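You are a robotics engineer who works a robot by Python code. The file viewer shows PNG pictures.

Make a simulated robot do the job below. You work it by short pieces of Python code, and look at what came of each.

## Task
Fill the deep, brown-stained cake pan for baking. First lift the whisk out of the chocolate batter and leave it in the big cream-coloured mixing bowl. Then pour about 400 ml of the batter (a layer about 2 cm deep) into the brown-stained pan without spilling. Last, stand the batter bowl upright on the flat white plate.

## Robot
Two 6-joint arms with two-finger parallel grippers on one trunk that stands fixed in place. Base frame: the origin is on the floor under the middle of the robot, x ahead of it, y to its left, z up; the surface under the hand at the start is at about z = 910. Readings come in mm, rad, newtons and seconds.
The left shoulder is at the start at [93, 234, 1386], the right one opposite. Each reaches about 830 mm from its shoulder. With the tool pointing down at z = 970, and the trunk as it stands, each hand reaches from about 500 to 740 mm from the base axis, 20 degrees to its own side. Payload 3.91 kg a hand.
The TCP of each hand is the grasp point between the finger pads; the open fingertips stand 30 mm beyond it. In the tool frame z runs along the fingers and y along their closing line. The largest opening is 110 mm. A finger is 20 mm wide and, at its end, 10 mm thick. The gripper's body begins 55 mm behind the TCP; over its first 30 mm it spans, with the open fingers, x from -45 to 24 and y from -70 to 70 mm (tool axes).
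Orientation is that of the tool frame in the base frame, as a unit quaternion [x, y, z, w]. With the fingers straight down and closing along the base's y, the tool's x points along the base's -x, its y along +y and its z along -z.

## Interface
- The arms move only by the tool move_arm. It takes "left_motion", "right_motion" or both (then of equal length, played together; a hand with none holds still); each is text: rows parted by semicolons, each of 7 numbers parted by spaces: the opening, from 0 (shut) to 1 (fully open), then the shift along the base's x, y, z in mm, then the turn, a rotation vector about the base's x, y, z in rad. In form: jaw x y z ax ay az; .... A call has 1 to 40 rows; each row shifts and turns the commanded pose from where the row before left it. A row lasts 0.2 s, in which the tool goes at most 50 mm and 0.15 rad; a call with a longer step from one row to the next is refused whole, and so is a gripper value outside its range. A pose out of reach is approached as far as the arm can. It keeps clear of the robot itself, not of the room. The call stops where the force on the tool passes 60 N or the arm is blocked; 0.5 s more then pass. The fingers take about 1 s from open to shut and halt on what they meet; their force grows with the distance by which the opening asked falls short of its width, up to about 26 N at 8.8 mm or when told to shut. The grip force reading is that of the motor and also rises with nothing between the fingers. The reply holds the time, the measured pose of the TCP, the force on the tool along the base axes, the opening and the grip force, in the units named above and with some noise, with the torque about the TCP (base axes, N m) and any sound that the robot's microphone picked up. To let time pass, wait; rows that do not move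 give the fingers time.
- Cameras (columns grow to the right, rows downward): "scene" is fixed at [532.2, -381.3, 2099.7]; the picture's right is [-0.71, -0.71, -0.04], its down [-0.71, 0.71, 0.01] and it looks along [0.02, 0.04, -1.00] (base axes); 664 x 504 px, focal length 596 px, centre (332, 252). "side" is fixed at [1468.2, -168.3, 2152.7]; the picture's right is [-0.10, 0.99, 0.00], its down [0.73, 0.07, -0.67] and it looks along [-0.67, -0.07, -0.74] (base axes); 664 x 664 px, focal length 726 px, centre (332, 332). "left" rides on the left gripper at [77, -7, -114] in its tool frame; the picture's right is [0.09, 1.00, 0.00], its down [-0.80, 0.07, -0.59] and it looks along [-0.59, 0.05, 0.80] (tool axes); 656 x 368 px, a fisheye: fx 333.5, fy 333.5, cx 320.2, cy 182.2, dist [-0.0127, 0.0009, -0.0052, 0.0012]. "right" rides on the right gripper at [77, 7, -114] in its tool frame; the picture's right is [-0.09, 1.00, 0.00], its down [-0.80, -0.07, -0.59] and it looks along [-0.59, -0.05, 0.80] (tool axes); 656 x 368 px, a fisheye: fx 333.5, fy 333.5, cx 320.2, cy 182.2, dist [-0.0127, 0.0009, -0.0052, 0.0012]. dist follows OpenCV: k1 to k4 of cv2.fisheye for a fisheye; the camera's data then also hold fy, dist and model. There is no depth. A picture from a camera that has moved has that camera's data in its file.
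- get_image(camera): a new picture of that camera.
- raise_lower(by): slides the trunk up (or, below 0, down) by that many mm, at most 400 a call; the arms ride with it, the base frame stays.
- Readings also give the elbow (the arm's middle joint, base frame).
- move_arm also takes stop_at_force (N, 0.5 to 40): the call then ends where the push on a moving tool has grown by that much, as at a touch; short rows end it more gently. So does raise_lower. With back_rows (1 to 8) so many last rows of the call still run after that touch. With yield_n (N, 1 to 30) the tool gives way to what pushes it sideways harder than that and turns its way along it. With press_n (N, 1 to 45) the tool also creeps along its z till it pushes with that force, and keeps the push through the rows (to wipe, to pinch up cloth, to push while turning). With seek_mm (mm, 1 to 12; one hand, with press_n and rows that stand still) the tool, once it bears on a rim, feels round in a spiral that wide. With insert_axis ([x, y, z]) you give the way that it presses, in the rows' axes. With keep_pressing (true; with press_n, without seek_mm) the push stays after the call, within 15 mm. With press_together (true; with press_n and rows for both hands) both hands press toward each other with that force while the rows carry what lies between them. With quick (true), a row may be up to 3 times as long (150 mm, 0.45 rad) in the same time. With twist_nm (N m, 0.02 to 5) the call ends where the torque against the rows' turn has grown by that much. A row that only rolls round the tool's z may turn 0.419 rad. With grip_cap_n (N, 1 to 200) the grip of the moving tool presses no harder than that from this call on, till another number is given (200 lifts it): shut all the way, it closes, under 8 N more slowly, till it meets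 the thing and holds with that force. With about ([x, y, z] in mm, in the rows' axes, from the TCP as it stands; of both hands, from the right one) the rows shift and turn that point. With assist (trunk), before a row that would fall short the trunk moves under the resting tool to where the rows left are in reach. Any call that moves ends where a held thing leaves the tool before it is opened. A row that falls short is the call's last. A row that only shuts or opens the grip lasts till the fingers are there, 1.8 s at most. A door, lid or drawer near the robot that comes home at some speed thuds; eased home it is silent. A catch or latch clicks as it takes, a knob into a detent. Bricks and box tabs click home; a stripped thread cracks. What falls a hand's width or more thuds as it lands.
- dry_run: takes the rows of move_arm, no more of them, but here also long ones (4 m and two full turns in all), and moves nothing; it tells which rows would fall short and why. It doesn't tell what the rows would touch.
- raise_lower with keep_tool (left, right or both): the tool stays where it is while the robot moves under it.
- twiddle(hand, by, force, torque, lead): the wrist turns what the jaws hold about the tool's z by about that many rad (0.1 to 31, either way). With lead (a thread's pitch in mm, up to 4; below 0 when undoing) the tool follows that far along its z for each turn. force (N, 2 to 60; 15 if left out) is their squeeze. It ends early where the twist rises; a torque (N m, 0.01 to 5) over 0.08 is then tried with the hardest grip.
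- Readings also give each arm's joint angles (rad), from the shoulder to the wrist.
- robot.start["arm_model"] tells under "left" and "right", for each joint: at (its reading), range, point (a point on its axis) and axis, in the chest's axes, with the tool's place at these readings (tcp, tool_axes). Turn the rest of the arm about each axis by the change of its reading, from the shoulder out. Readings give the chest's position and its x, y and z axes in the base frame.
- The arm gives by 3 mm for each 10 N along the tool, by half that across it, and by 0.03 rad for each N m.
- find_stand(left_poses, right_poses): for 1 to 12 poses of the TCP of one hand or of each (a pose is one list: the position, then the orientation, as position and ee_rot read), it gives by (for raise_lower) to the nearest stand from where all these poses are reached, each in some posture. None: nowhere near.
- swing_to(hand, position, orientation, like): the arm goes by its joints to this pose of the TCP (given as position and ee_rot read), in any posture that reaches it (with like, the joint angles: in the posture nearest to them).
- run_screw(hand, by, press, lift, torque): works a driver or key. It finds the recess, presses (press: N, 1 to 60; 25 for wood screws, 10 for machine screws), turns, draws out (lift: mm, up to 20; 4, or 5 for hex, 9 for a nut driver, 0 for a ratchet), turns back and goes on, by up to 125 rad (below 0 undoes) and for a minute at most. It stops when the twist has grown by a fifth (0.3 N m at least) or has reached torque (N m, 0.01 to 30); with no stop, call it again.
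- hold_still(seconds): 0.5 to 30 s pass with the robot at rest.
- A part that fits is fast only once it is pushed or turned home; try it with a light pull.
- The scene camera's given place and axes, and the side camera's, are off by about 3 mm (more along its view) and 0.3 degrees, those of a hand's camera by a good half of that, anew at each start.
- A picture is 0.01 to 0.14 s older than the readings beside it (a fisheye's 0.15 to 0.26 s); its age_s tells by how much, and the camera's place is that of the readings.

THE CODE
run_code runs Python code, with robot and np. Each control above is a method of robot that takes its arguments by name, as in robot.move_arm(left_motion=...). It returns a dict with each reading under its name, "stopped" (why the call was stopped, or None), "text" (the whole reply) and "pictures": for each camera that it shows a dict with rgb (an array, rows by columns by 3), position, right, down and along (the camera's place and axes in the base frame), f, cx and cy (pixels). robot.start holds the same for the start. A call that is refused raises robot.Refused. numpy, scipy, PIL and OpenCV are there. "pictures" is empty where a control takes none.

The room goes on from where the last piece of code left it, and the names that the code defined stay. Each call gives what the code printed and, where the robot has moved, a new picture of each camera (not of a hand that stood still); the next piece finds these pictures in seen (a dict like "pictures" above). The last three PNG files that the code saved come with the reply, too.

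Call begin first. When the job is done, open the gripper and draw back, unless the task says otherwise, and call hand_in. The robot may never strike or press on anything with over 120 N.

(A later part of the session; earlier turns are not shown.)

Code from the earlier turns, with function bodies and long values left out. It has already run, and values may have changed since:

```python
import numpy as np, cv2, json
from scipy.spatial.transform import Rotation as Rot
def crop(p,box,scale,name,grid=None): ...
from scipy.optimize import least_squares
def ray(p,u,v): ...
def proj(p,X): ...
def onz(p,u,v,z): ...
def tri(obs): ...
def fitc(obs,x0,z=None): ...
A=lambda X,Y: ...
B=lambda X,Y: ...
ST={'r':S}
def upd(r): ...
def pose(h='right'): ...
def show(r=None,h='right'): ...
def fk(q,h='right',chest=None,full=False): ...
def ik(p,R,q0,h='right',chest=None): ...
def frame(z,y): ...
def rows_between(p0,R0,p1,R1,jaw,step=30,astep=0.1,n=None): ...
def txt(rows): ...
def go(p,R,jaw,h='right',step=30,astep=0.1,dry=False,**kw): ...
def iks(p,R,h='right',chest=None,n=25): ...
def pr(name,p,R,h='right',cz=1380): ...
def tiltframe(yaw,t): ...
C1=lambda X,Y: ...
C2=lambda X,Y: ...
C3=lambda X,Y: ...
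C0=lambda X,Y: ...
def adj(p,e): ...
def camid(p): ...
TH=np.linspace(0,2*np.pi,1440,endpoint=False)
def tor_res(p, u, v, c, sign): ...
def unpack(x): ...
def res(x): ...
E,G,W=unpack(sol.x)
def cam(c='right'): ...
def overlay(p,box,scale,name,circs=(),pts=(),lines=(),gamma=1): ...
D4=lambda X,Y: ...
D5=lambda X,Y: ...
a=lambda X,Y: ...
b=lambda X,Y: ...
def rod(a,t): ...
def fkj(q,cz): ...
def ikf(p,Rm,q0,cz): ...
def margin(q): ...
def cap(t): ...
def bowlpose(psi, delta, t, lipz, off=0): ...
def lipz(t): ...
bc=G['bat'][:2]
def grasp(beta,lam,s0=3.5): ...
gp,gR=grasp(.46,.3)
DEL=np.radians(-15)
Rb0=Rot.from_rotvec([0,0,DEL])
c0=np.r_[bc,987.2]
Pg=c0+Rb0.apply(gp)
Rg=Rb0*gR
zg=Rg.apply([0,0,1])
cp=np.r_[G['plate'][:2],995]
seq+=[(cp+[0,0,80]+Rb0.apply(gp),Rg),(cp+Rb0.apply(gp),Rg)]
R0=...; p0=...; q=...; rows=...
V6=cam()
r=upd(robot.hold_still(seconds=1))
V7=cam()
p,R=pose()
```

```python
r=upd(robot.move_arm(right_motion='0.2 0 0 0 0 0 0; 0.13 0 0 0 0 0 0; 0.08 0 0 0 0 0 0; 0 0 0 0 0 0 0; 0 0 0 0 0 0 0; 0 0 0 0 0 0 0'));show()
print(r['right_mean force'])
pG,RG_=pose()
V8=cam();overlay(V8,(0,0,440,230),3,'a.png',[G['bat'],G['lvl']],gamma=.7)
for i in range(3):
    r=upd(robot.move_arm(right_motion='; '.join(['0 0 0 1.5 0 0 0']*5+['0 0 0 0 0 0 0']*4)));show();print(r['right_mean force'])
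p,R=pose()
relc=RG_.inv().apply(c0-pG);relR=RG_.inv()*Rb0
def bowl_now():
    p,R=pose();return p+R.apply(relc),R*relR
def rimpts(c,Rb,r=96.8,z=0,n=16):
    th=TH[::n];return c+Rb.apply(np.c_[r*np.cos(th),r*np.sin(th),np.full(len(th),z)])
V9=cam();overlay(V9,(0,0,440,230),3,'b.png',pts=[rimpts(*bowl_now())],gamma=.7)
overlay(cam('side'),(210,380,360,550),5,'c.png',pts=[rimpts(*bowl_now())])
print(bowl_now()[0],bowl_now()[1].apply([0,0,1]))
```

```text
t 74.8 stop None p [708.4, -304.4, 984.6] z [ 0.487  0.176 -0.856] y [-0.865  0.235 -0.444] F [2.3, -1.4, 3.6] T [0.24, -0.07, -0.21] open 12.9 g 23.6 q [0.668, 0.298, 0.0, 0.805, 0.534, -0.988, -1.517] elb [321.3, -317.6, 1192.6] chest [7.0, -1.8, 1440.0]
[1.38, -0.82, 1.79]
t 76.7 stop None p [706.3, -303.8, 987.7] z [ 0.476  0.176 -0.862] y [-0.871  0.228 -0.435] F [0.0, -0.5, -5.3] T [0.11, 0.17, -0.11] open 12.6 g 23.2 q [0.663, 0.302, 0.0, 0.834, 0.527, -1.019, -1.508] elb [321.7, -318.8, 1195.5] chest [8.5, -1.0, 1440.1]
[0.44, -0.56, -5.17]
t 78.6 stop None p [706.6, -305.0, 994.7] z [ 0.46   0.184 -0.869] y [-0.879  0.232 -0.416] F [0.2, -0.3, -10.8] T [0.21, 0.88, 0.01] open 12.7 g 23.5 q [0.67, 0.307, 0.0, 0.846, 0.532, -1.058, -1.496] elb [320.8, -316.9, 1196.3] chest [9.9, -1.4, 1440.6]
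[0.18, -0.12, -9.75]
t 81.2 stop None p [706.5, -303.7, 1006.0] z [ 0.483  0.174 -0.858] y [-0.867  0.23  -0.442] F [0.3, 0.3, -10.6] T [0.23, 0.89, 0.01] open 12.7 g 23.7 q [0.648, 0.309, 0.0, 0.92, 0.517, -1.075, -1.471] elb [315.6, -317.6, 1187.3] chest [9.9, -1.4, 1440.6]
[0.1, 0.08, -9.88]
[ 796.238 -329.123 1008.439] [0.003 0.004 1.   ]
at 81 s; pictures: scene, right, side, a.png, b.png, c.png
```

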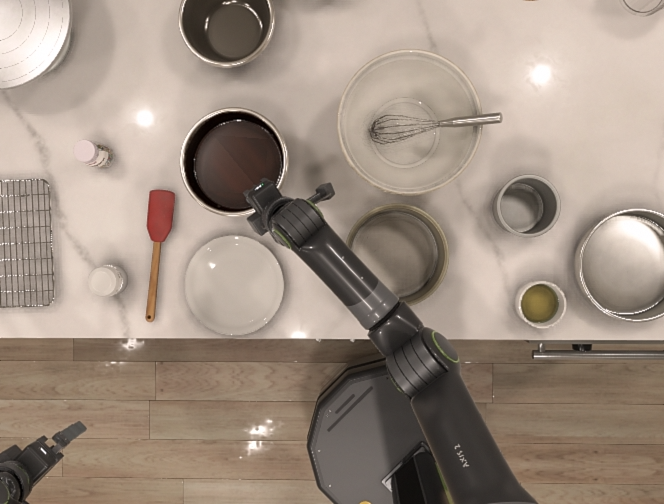

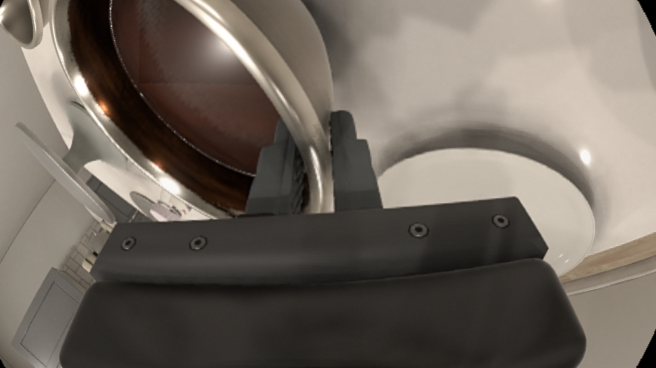

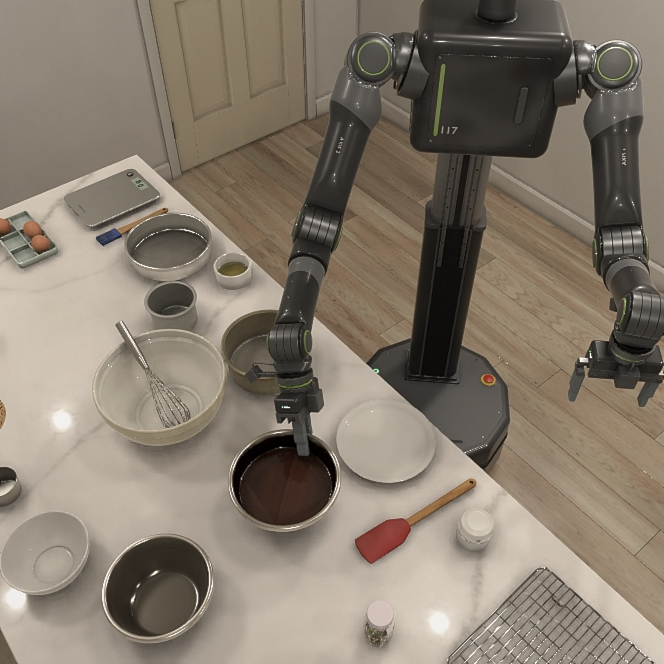

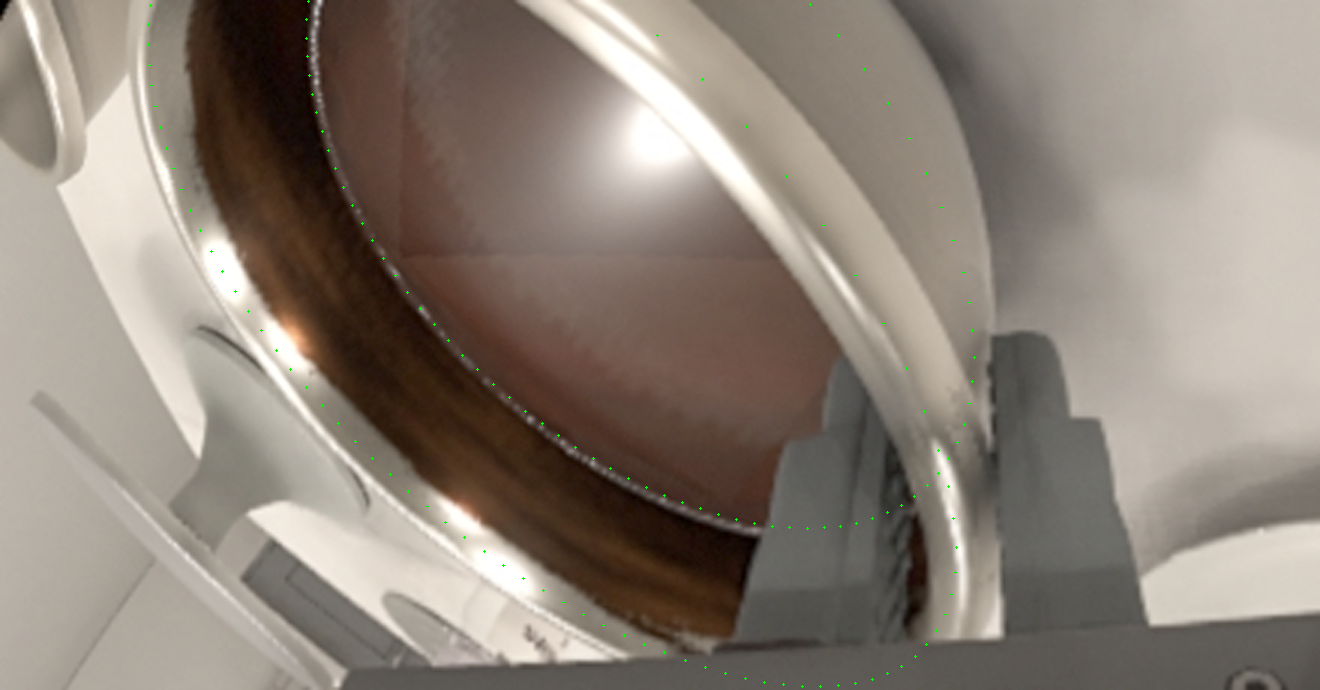

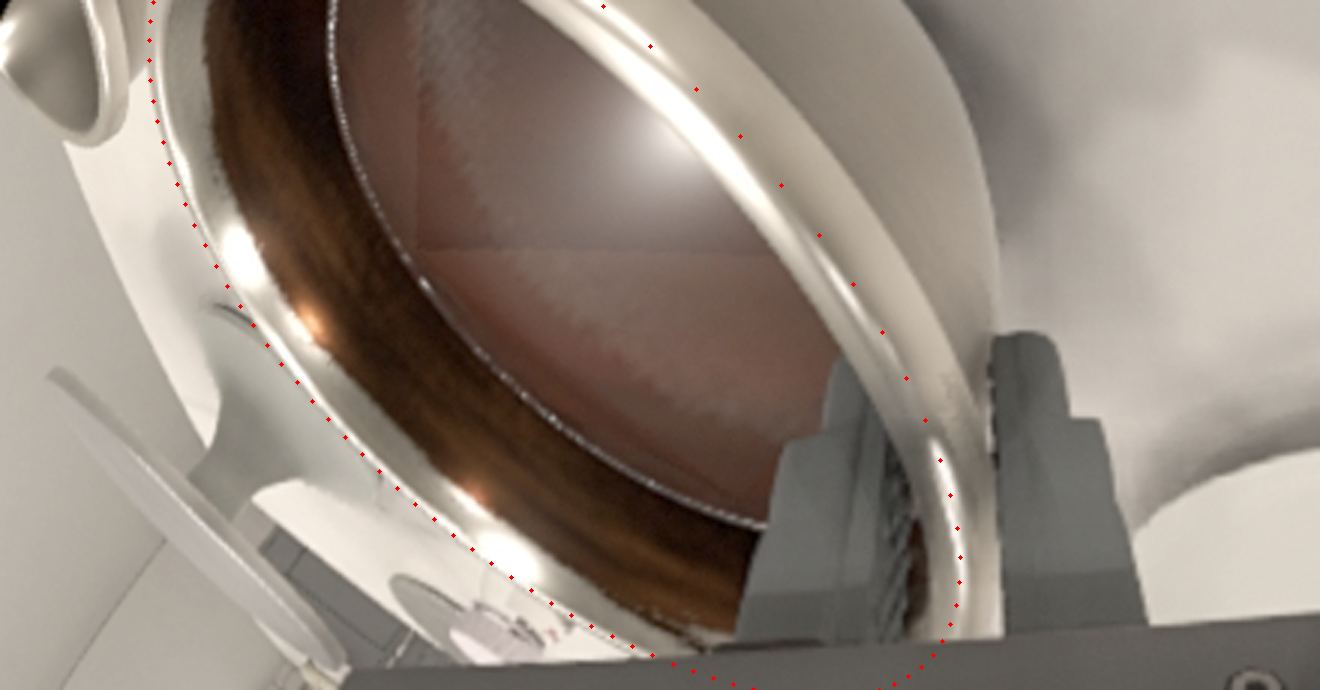

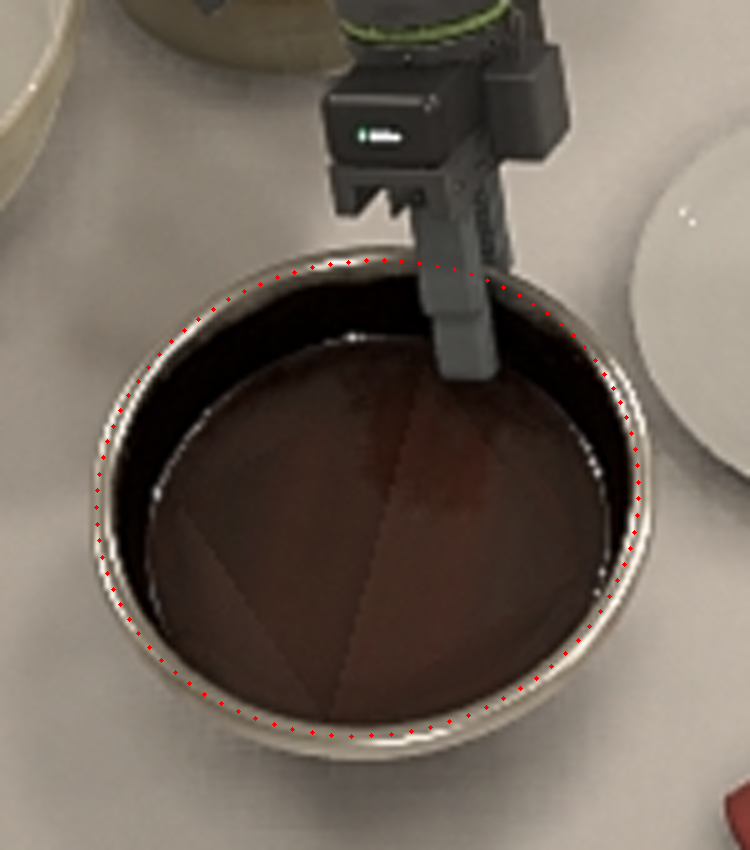

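```python
r=upd(robot.hold_still(seconds=6));show();print(r['right_mean force'])
V10=cam()
def prof(V,y=20,x0=35,x1=85): return V['rgb'][y-3:y+4,x0:x1].astype(float).mean((0,2))
for V in (V8,V9,V10):
    g=np.diff(prof(V));i=np.argmin(g);print(35+i+(g[i-1]-g[i+1])/(2*(g[i-1]-2*g[i]+g[i+1])))
def set_sag(s):
    global relc,relR
    Rs=Rb0*Rot.from_rotvec([0,np.radians(s),0]);piv=c0+Rb0.apply([-92,0,-15])
    c=piv+Rs.apply([92,0,15]);relc=RG_.inv().apply(c-pG);relR=RG_.inv()*Rs
set_sag(1.9)
def smooth_rows(poses,jaw=0):
    return [np.r_[jaw,b[0]-a[0],(b[1]*a[1].inv()).as_rotvec()] for a,b in zip(poses[:-1],poses[1:])]
def ease(n): 
    s=np.linspace(0,1,n+1);return (1-np.cos(np.pi*s))/2
def tool_for(c,Rb):
    R=Rb*relR.inv();return c-R.apply(relc),R
def carry(c1,Rb1,n,dry=False,**kw):
    c,Rb=bowl_now();dv=(Rb1*Rb.inv()).as_rotvec()
    rows=smooth_rows([tool_for(c+s*(c1-c),Rot.from_rotvec(dv*s)*Rb) for s in ease(n)])
    if dry: return robot.dry_run(right_motion=txt(rows))['text']
    return upd(robot.move_arm(right_motion=txt(rows),**kw))
carry(np.array([790,-328,1084.]),Rb0,14);show()
overlay(cam(),(0,0,440,230),3,'b.png',pts=[rimpts(*bowl_now())],gamma=.7)
c1,Rb1=bowlpose(0,DEL,0,1084);print(c1,carry(c1,Rb1,40,dry=True))
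```

```text
t 87.2 stop None p [706.6, -303.6, 1006.1] z [ 0.483  0.174 -0.858] y [-0.867  0.23  -0.442] F [0.8, 0.2, -10.2] T [0.27, 0.9, 0.01] open 12.7 g 23.6 q [0.648, 0.309, 0.0, 0.92, 0.517, -1.075, -1.471] elb [315.6, -317.6, 1187.3] chest [9.9, -1.4, 1440.6]
[0.07, -0.02, -10.13]
47.04651162790698
53.010670731707314
35.04721274175199
t 90.2 stop None p [700.3, -302.2, 1082.8] z [ 0.507  0.169 -0.845] y [-0.855  0.226 -0.467] F [-0.1, 0.6, -10.5] T [0.19, 0.89, -0.01] open 12.7 g 23.4 q [0.625, 0.349, 0.0, 1.206, 0.501, -1.283, -1.356] elb [310.3, -333.7, 1192.7] chest [9.9, -1.5, 1440.6]
[ 366.279 -392.674 1084.   ] every row is in reach
at 90 s; pictures: scene, right, side, b.png
```

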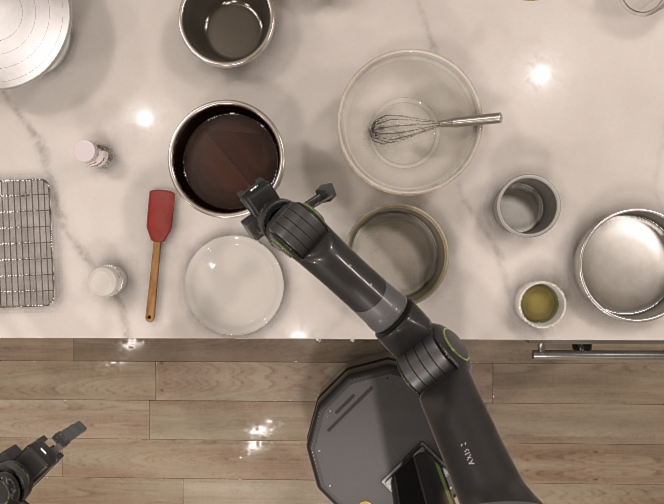

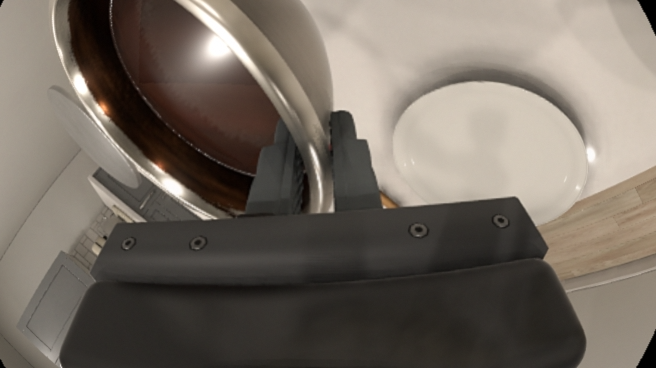

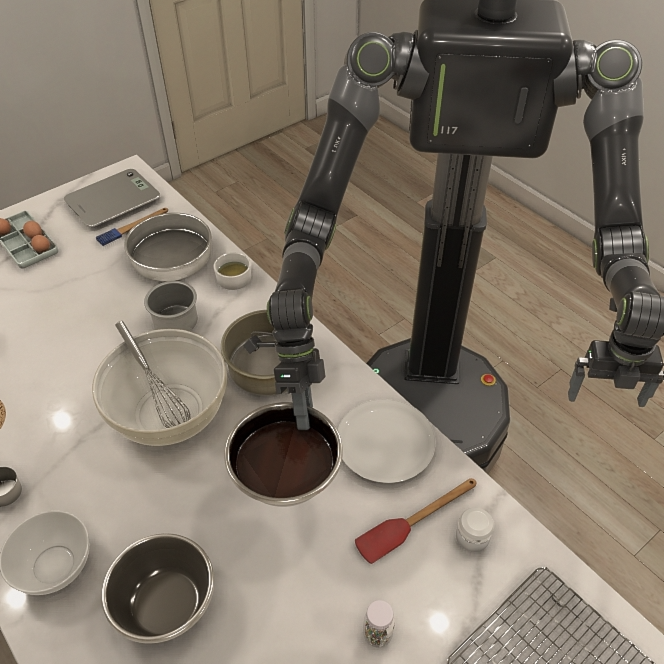

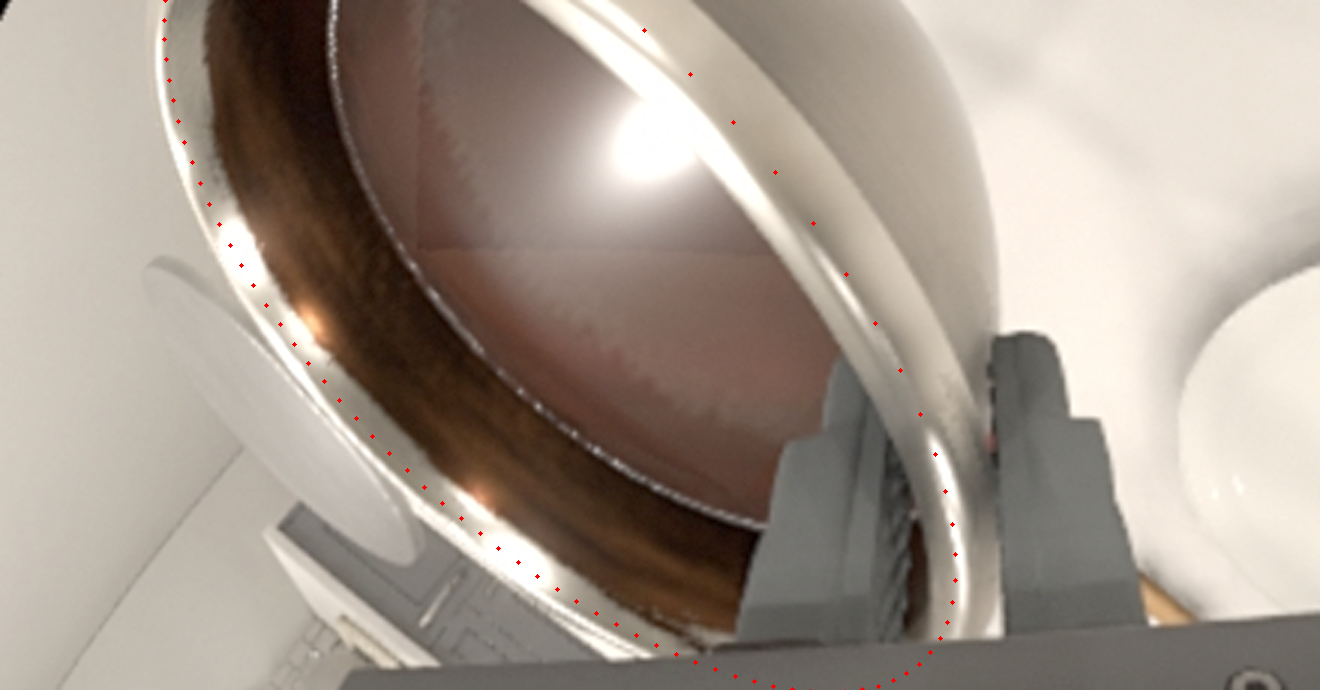

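```python
carry(c1,Rb1,40);show()
r=upd(robot.hold_still(seconds=4));print(r['right_mean force'],r['right_wrist_torque']);print(bowl_now()[0],bowl_now()[1].apply([0,0,1]))
def views(tag=''):
    c,Rb=bowl_now();lip=c+Rb.apply([96.8,0,0])
    pts=[rimpts(c,Rb,n=40),[lip[0],lip[1],914]]
    a,b,d=cam(),cam('side'),cam('scene')
    overlay(a,(0,0,440,230),3,'a%s.png'%tag,pts=pts,gamma=.7)
    overlay(b,(190,220,350,410),5,'b%s.png'%tag,pts=pts,gamma=.8)
    overlay(d,(330,180,520,350),5,'c%s.png'%tag,pts=pts,gamma=.8)
    return a,b,d
_=views()
```

```text
t 98.4 stop None p [277.7, -366.7, 1082.2] z [ 0.522  0.165 -0.837] y [-0.846  0.224 -0.483] F [2.7, 0.7, -3.3] T [-0.2, -0.01, 0.21] open 12.0 g 24.3 q [-0.716, 1.026, 0.0, 2.379, 0.623, -0.813, -0.812] elb [-81.9, -520.8, 1309.8] chest [5.4, -2.5, 1440.0]
[2.02, 0.86, -2.62] [-0.18, 0.02, 0.23]
[ 367.401 -392.278 1086.046] [-0.012  0.006  1.   ]
at 102 s; pictures: scene, right, side, a.png, b.png, c.png
```

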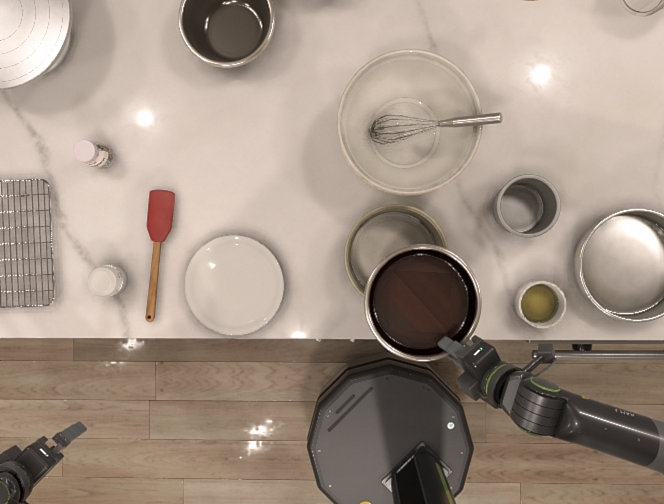

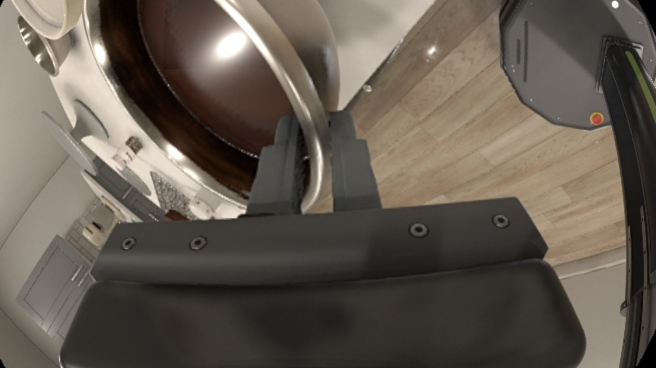

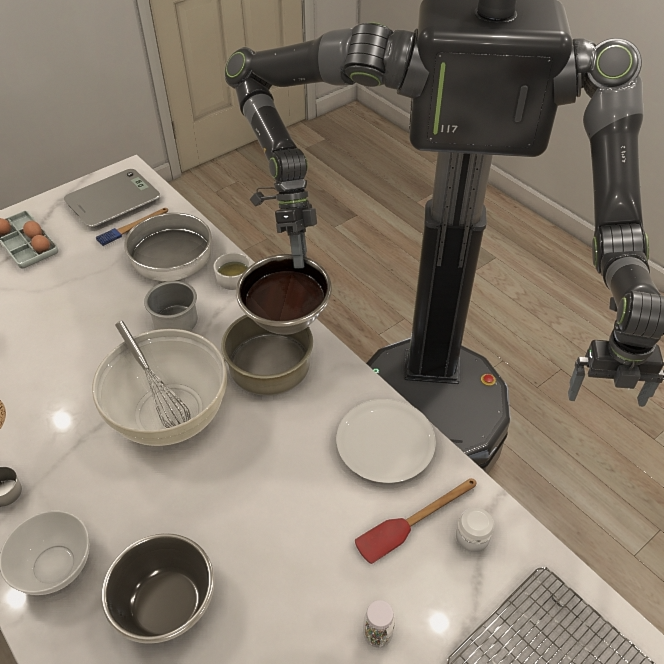

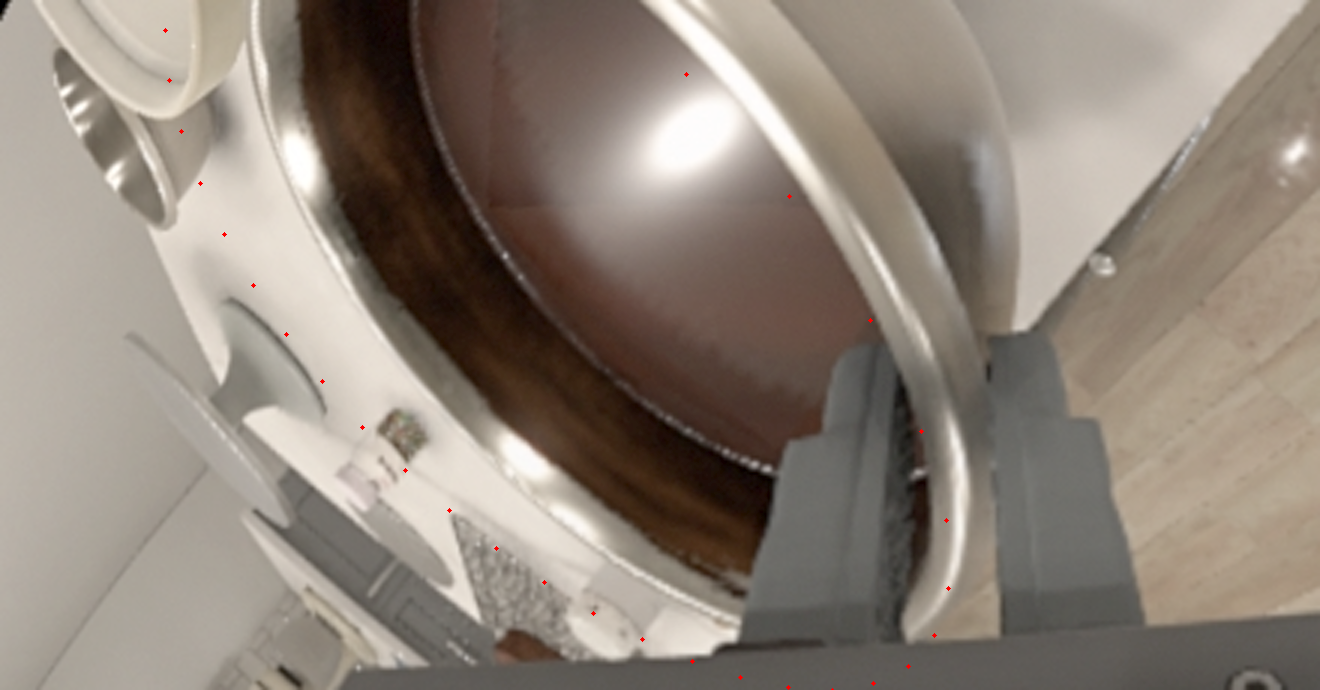

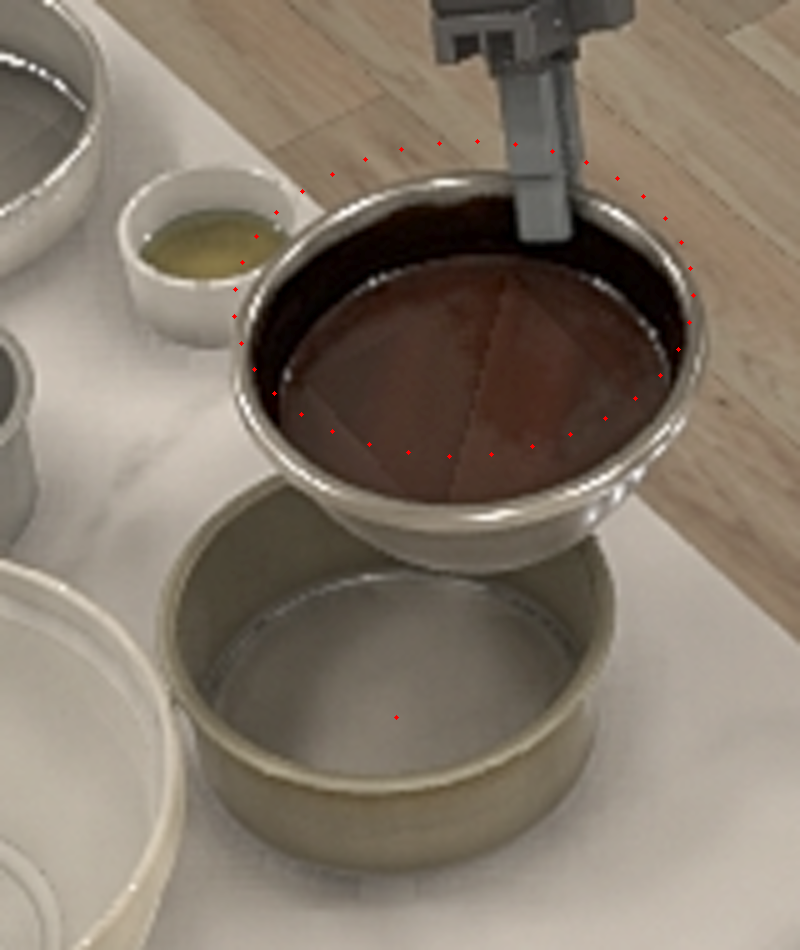

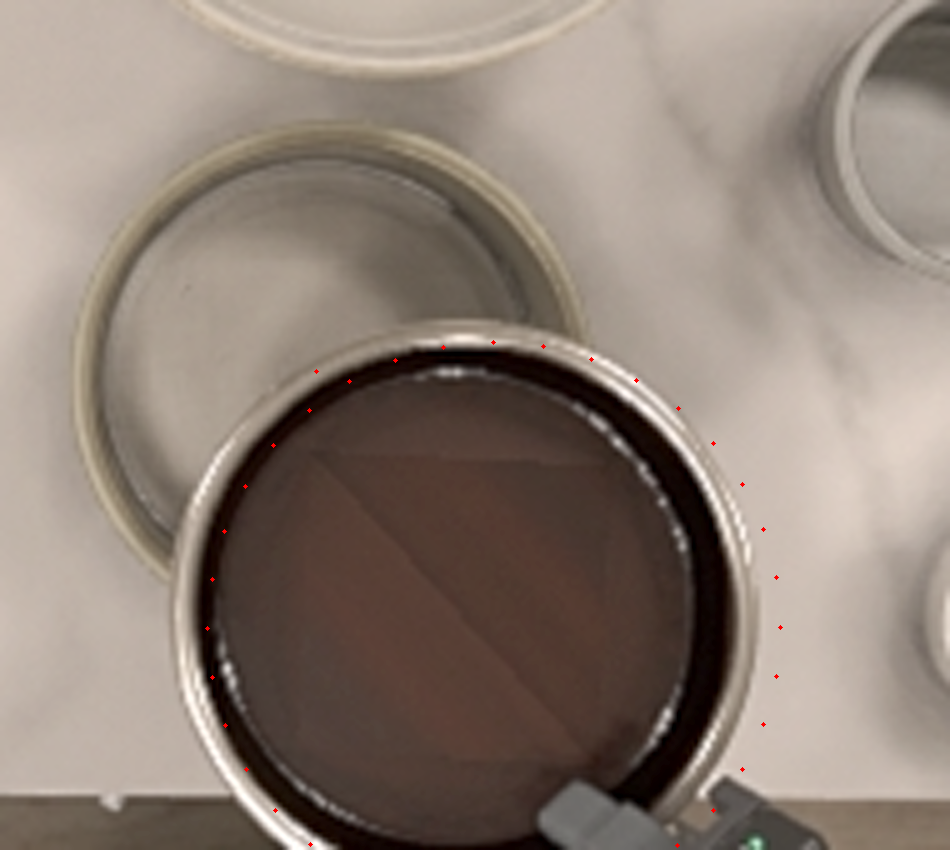

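```python
Vh,Vs,Vc=_
a=lambda X,Y:(Vh,X/3,Y/3);b=lambda X,Y:(Vs,190+X/5,220+Y/5);c_=lambda X,Y:(Vc,330+X/5,180+Y/5)
def tor2(p,u,v,c,Rb,sign,R=96.8,r=4.2):
    q=dict(p);Mi=Rb.inv()
    q['position']=Mi.apply(p['position']-c)
    for k in ('right','down','along'): q[k]=Mi.apply(p[k])
    return tor_res(q,u,v,[0,0,0,R,r],sign)
def fitbowl(obs,c,Rb):
    f=lambda x:[tor2(*o,c+x[:3],Rot.from_rotvec([x[3],x[4],0])*Rb,s) for o,s in obs]
    r=least_squares(f,np.zeros(5),x_scale=[1,1,1,.01,.01],loss='soft_l1');x=r.x
    return c+x[:3],Rot.from_rotvec([x[3],x[4],0])*Rb,np.round(r.fun,1)
obs=[(o,1) for o in [a(249,20),a(272,175),a(340,297),a(440,430),a(560,540),a(660,600),a(760,0),a(880,150),a(965,300),a(992,470),b(232,372),b(708,335),b(470,171),b(480,533),c_(170,610),c_(760,620),c_(465,318)]]+[(o,-1) for o in [a(640,0),a(790,175),a(870,305),a(927,470),b(480,505)]]
cb,Rbb,e=fitbowl(obs,*bowl_now());print(cb,Rbb.apply([0,0,1]),e)
p,R=pose();print('rim in tool frame',[ (R.inv().apply(x-p)).round(1) for x in rimpts(cb,Rbb,n=4) if abs(R.inv().apply(x-p)[0])<1.0])
print('base lowest',rimpts(cb,Rbb,58,-77).min(0),rimpts(cb,Rbb,58,-77).max(0),'base centre',cb+Rbb.apply([0,0,-77]))
print('pan now',fitc([c_(72,380),c_(330,120),c_(530,215),c_(150,195),b(158,630),b(617,610),b(385,795)],[460,-418,981,97],z=981)[0])
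pts=[rimpts(cb,Rbb,n=30),rimpts(cb,Rbb,58,-77,n=30)]
overlay(Vh,(0,0,440,230),3,'a.png',pts=pts,gamma=.7);overlay(Vs,(190,220,350,410),5,'b.png',[G['pan']],pts=pts,gamma=.8)
# left hand reach
for az in (45,60,75,90,110):
  for be,lam in [(.46,0),(.46,.4),(.46,-.4),(.46,-.8),(.46,.8)]:
    gpl,gRl=grasp(be,lam);Rl=Rbb*Rot.from_rotvec([0,0,np.radians(az+15-180)])
    P=cb+Rl.apply(gpl);Q=Rl*gRl
    for flip in (0,):
        best=min((ik(P,Q,q0,'left',[6,-1,1380]) for q0 in ([.8,-.2,0,1,0,-1.3,0],[1.2,1.5,0,1.5,1,-1,0])),key=lambda t:t[1])
        print(az,lam,best[0],round(best[1]))
```

```text
[ 374.931 -388.21  1066.353] [ 0.037 -0.029  0.999] [-2.7  1.1 -0.2  0.7  0.8 -0.8  1.5  3.   5.9  1.7  0.8 -0.6  0.1  2.5  0.1  0.5  1.  -2.6 -3.1 -1.9 -0.9  1. ]
rim in tool frame [array([   1. , -158.9,  114.9]), array([  -0.6, -158.5,  115. ]), array([-0.5,  2.9, 12.4])]
base lowest [ 314.099 -443.955  986.695] [ 429.991 -328.013  992.184] base centre [ 372.045 -385.984  989.439]
pan now [ 459.371 -416.2    981.      97.245]
45 0 [ 1.365 -0.401  0.     0.035  0.886 -1.454 -0.294] 137
45 0.4 [ 1.319 -0.401  0.     0.035  0.975 -1.256 -0.458] 138
45 -0.4 [ 1.38  -0.401  0.     0.041  0.841 -1.643 -0.179] 155
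45 -0.8 [ 1.37  -0.401  0.     0.059  0.822 -1.833 -0.068] 189
45 0.8 [ 1.222 -0.401  0.     0.035  1.181 -1.04  -0.779] 155
60 0 [ 1.345 -0.401  0.     0.035  0.893 -1.442 -0.095] 138
60 0.4 [ 1.309 -0.401  0.     0.035  0.947 -1.236 -0.253] 160
60 -0.4 [ 1.353 -0.401  0.     0.035  0.883 -1.628  0.012] 137
60 -0.8 [ 1.332 -0.401  0.     0.05   0.897 -1.811  0.122] 156
60 0.8 [ 1.206 -0.401  0.     0.035  1.146 -0.985 -0.614] 190
75 0 [ 1.325 -0.401  0.     0.035  0.898 -1.429  0.102] 154
75 0.4 [ 1.305 -0.401  0.     0.035  0.909 -1.229 -0.027] 190
75 -0.4 [ 1.319 -0.401  0.     0.035  0.923 -1.605  0.19 ] 133
75 -0.8 [ 1.296 -0.401  0.     0.035  0.969 -1.77   0.277] 133
75 0.8 [ 0.743 -0.401  0.     0.806  0.77  -1.218 -0.188] 232
90 0 [ 1.306 -0.401  0.     0.035  0.903 -1.414  0.302] 181
90 0.4 [ 1.308 -0.401  0.     0.035  0.862 -1.238  0.23 ] 226
90 -0.4 [ 1.285 -0.401  0.     0.035  0.961 -1.571  0.353] 145
90 -0.8 [ 1.25  -0.401  0.     0.035  1.032 -1.72   0.411] 126
90 0.8 [ 0.598 -0.401  0.     1.03   0.675 -1.287  0.013] 273
110 0 [ 1.286 -0.401  0.     0.035  0.904 -1.393  0.58 ] 224
110 0.4 [ 1.328 -0.401  0.     0.035  0.788 -1.28   0.628] 273
110 -0.4 [ 1.238 -0.401  0.     0.035  1.009 -1.511  0.554] 179
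110 -0.8 [ 1.186 -0.401  0.     0.035  1.11  -1.634  0.55 ] 144
110 0.8 [ 0.86  -0.401  0.     0.81   0.486 -1.42   0.641] 329
at 102 s; pictures: a.png, b.png
```

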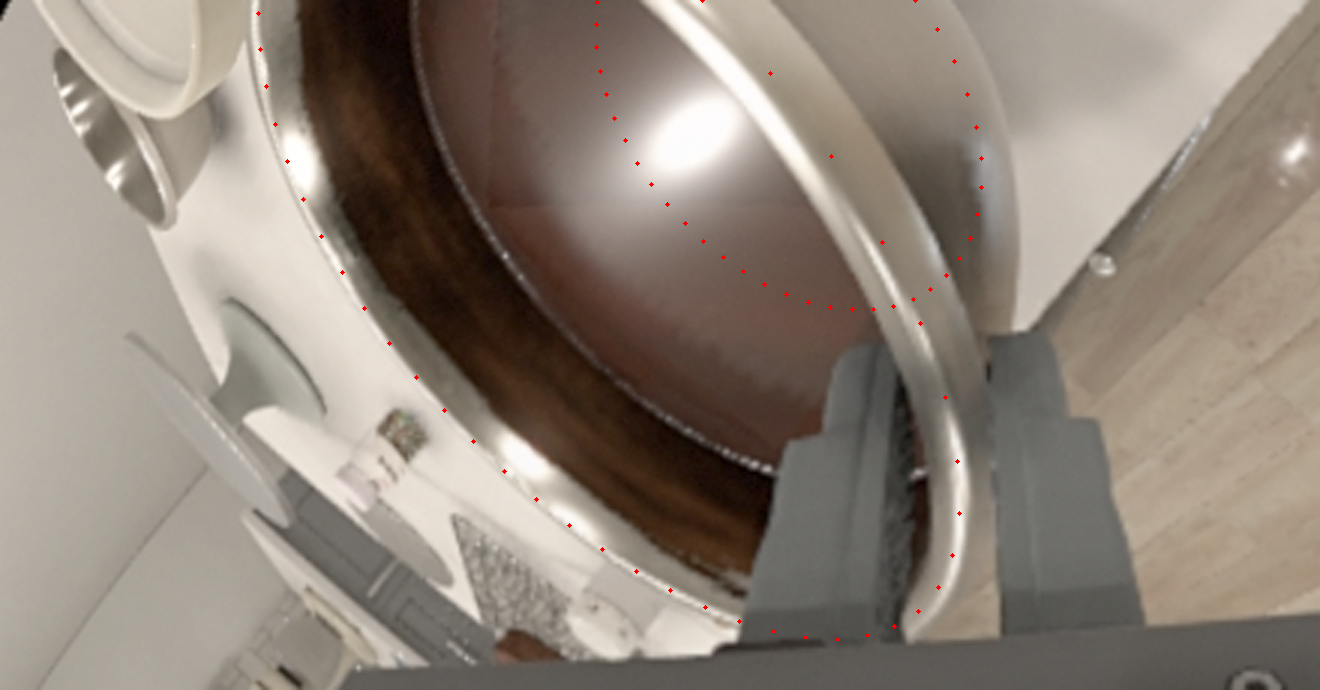

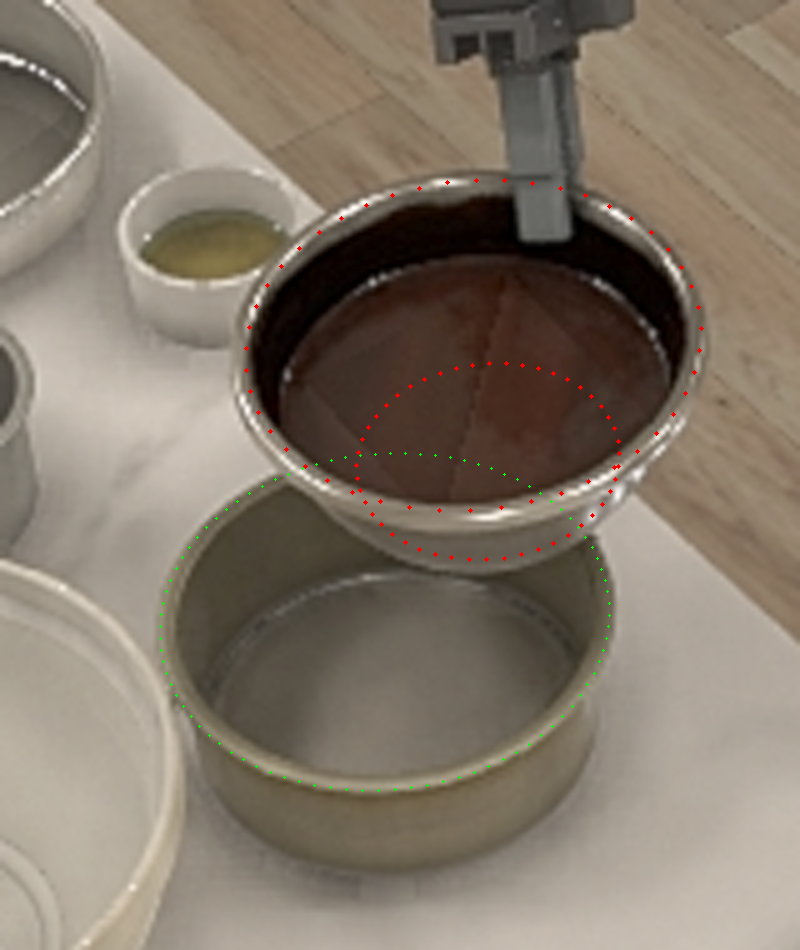

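```python
p,R=pose();relc=R.inv().apply(cb-p);relR=R.inv()*Rbb
def wrench(n=3,sec=.5):
    F=[];T=[]
    for i in range(n):
        r=upd(robot.hold_still(seconds=sec));F.append(r['right_mean force']);T.append(r['right_wrist_torque'])
    return np.mean(F,0),np.mean(T,0)
def clipn(v,m): 
    n=np.linalg.norm(v);return v*min(1,m/max(n,1e-9))
def relax(k=4,jaw=0):
    for i in range(k):
        F,T=wrench(2);print('F',F,'T',T,'p',ST['r']['right_position'],'up',bowl_now()[1].apply([0,0,1]),ST['r']['right_opening'])
        if np.linalg.norm(F)<.6 and np.linalg.norm(T)<.06: break
        dp=clipn(F*.45,1.5);da=clipn(T*.05,.015)
        upd(robot.move_arm(right_motion=txt([np.r_[jaw,dp/2,da/2]]*2)))
relax(5)
print(wrench(2))
_=views()
```

```text
F [ 2.04   0.865 -2.965] T [-0.205  0.025  0.18 ] p [277.3, -366.8, 1082.2] up [ 0.036 -0.028  0.999] 12.0
F [-0.325  0.18  -2.185] T [0.05  0.105 0.03 ] p [276.5, -366.7, 1081.1] up [ 0.035 -0.023  0.999] 12.2
F [-0.025 -0.195 -1.585] T [-0.045 -0.01  -0.01 ] p [276.4, -366.3, 1080.7] up [ 0.038 -0.023  0.999] 12.2
F [-2.175  1.13   0.305] T [-0.09   0.02   0.025] p [276.6, -366.3, 1080.1] up [ 0.038 -0.022  0.999] 12.2
F [ 0.51 -1.3  -2.14] T [ 0.035 -0.06  -0.145] p [275.8, -366.2, 1079.3] up [ 0.045 -0.019  0.999] 12.2
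(array([-0.295,  1.11 , -1.715]), array([ 0.035, -0.01 ,  0.03 ]))
at 111 s; pictures: scene, side, a.png, b.png, c.png
```

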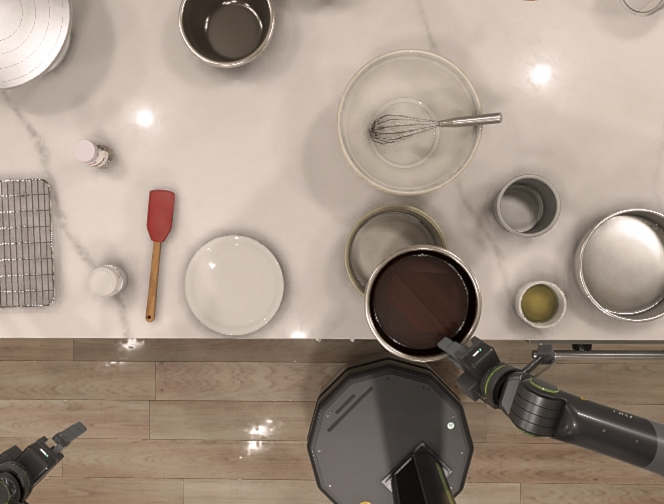

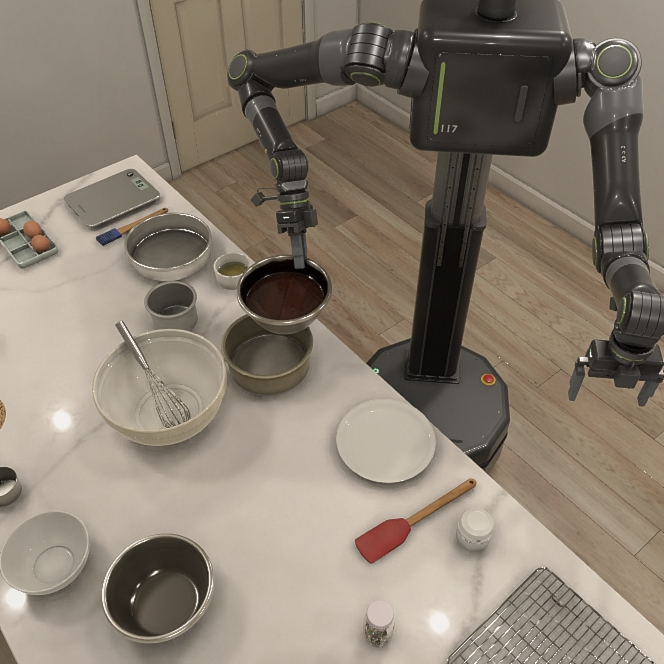

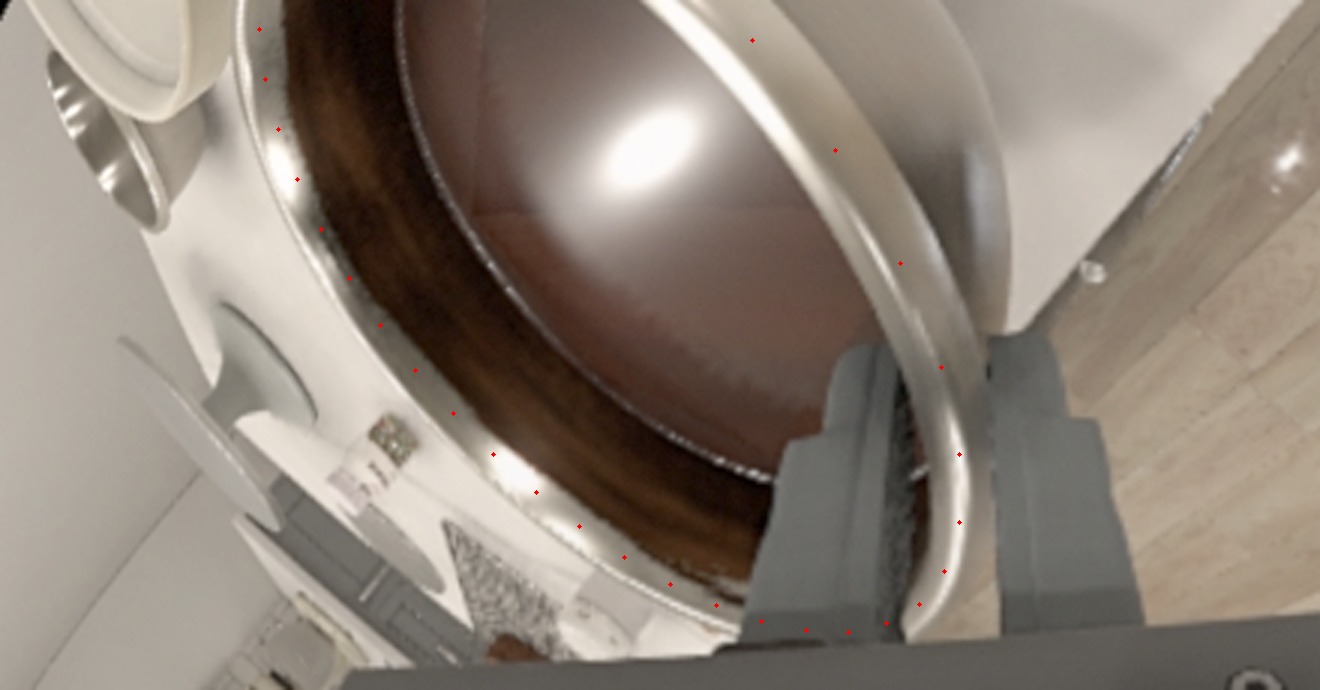

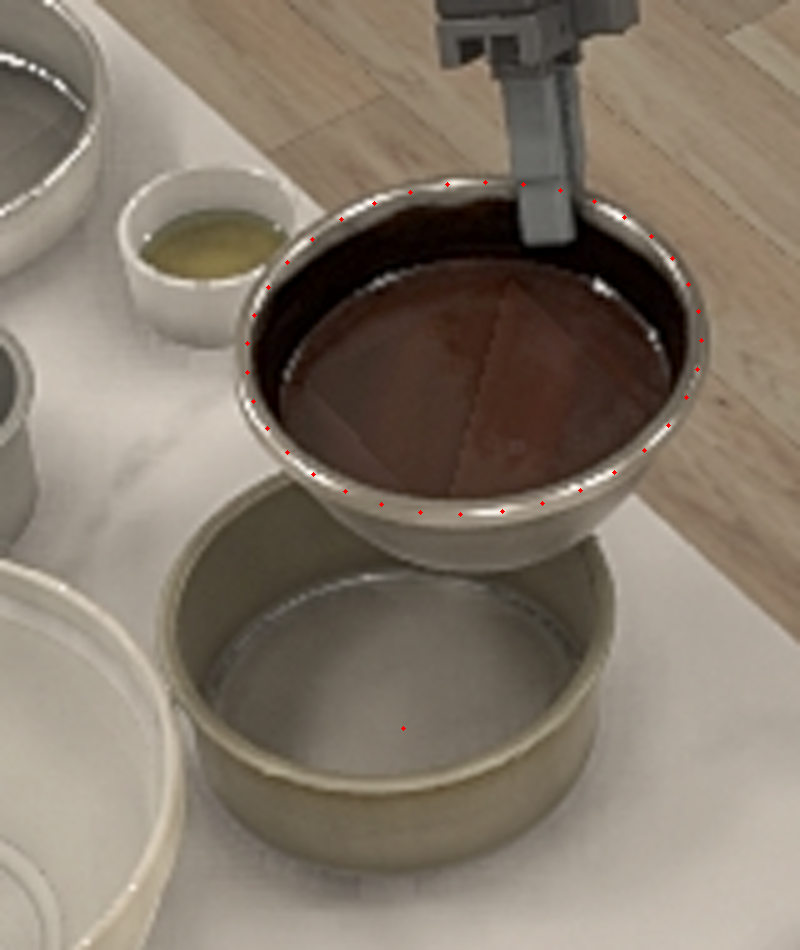

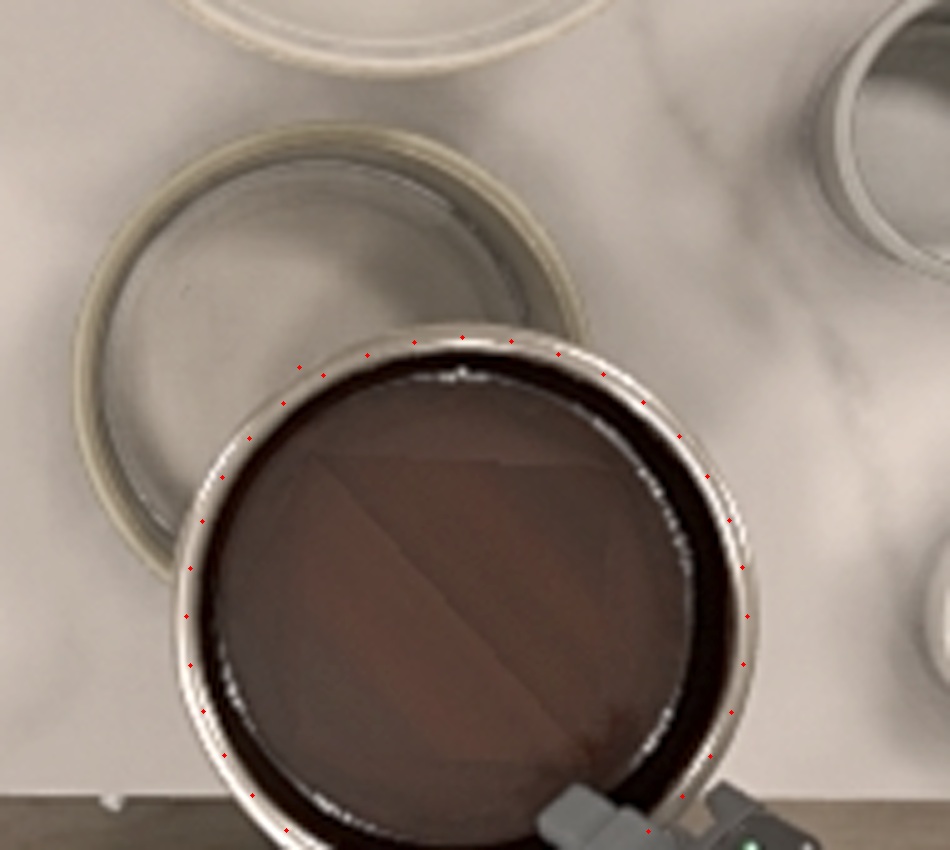

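```python
d=np.array([.945,-.326,0])
upd(robot.move_arm(right_motion=txt([np.r_[0,d*.8,0,0,0]]*10)));show();print(wrench(2))
upd(robot.move_arm(right_motion=txt([np.r_[0,-d*.5,0,0,0]]*2)));show();print(wrench(2))
for i in range(5):
    F,T=wrench(1,.8);print(F,T,ST['r']['right_position'])
    if F[2]>-.3:break
    upd(robot.move_arm(right_motion=txt([np.r_[0,clipn(F*[.1,.1,0],.3)/2+[0,0,-.5],0,0,0]]*2)))
print(wrench(2))
_=views()
```

```text
t 113.6 stop None p [283.6, -370.5, 1080.0] z [ 0.516  0.16  -0.841] y [-0.849  0.222 -0.479] F [-2.4, 1.9, 0.4] T [0.03, 0.13, 0.05] open 12.2 g 24.5 q [-0.679, 1.012, 0.0, 2.361, 0.648, -0.846, -0.836] elb [-74.8, -522.6, 1300.8] chest [3.8, -1.7, 1440.0]
(array([-1.935,  0.915,  0.035]), array([0.02 , 0.095, 0.01 ]))
t 115.3 stop None p [283.5, -370.4, 1079.6] z [ 0.518  0.158 -0.841] y [-0.848  0.219 -0.482] F [0.4, 1.3, -1.5] T [-0.09, 0.01, 0.01] open 12.2 g 23.9 q [-0.684, 1.009, 0.0, 2.363, 0.639, -0.845, -0.836] elb [-77.1, -520.4, 1300.4] chest [4.0, -2.4, 1441.8]
(array([ 0.77 ,  0.82 , -1.575]), array([-0.03 , -0.065,  0.055]))
[ 1.08  0.63 -1.73] [-0.04 -0.1   0.02] [283.2, -371.0, 1078.7]
[-0.19  0.35 -0.65] [-0.09  0.08  0.01] [283.0, -370.8, 1078.5]
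[-2.44  0.95  0.9 ] [-0.09 -0.01  0.01] [281.9, -367.6, 1077.2]
(array([-2.54 ,  0.745,  1.055]), array([-0.045, -0.01 ,  0.02 ]))
at 121 s; pictures: scene, right, side, a.png, b.png, c.png
```

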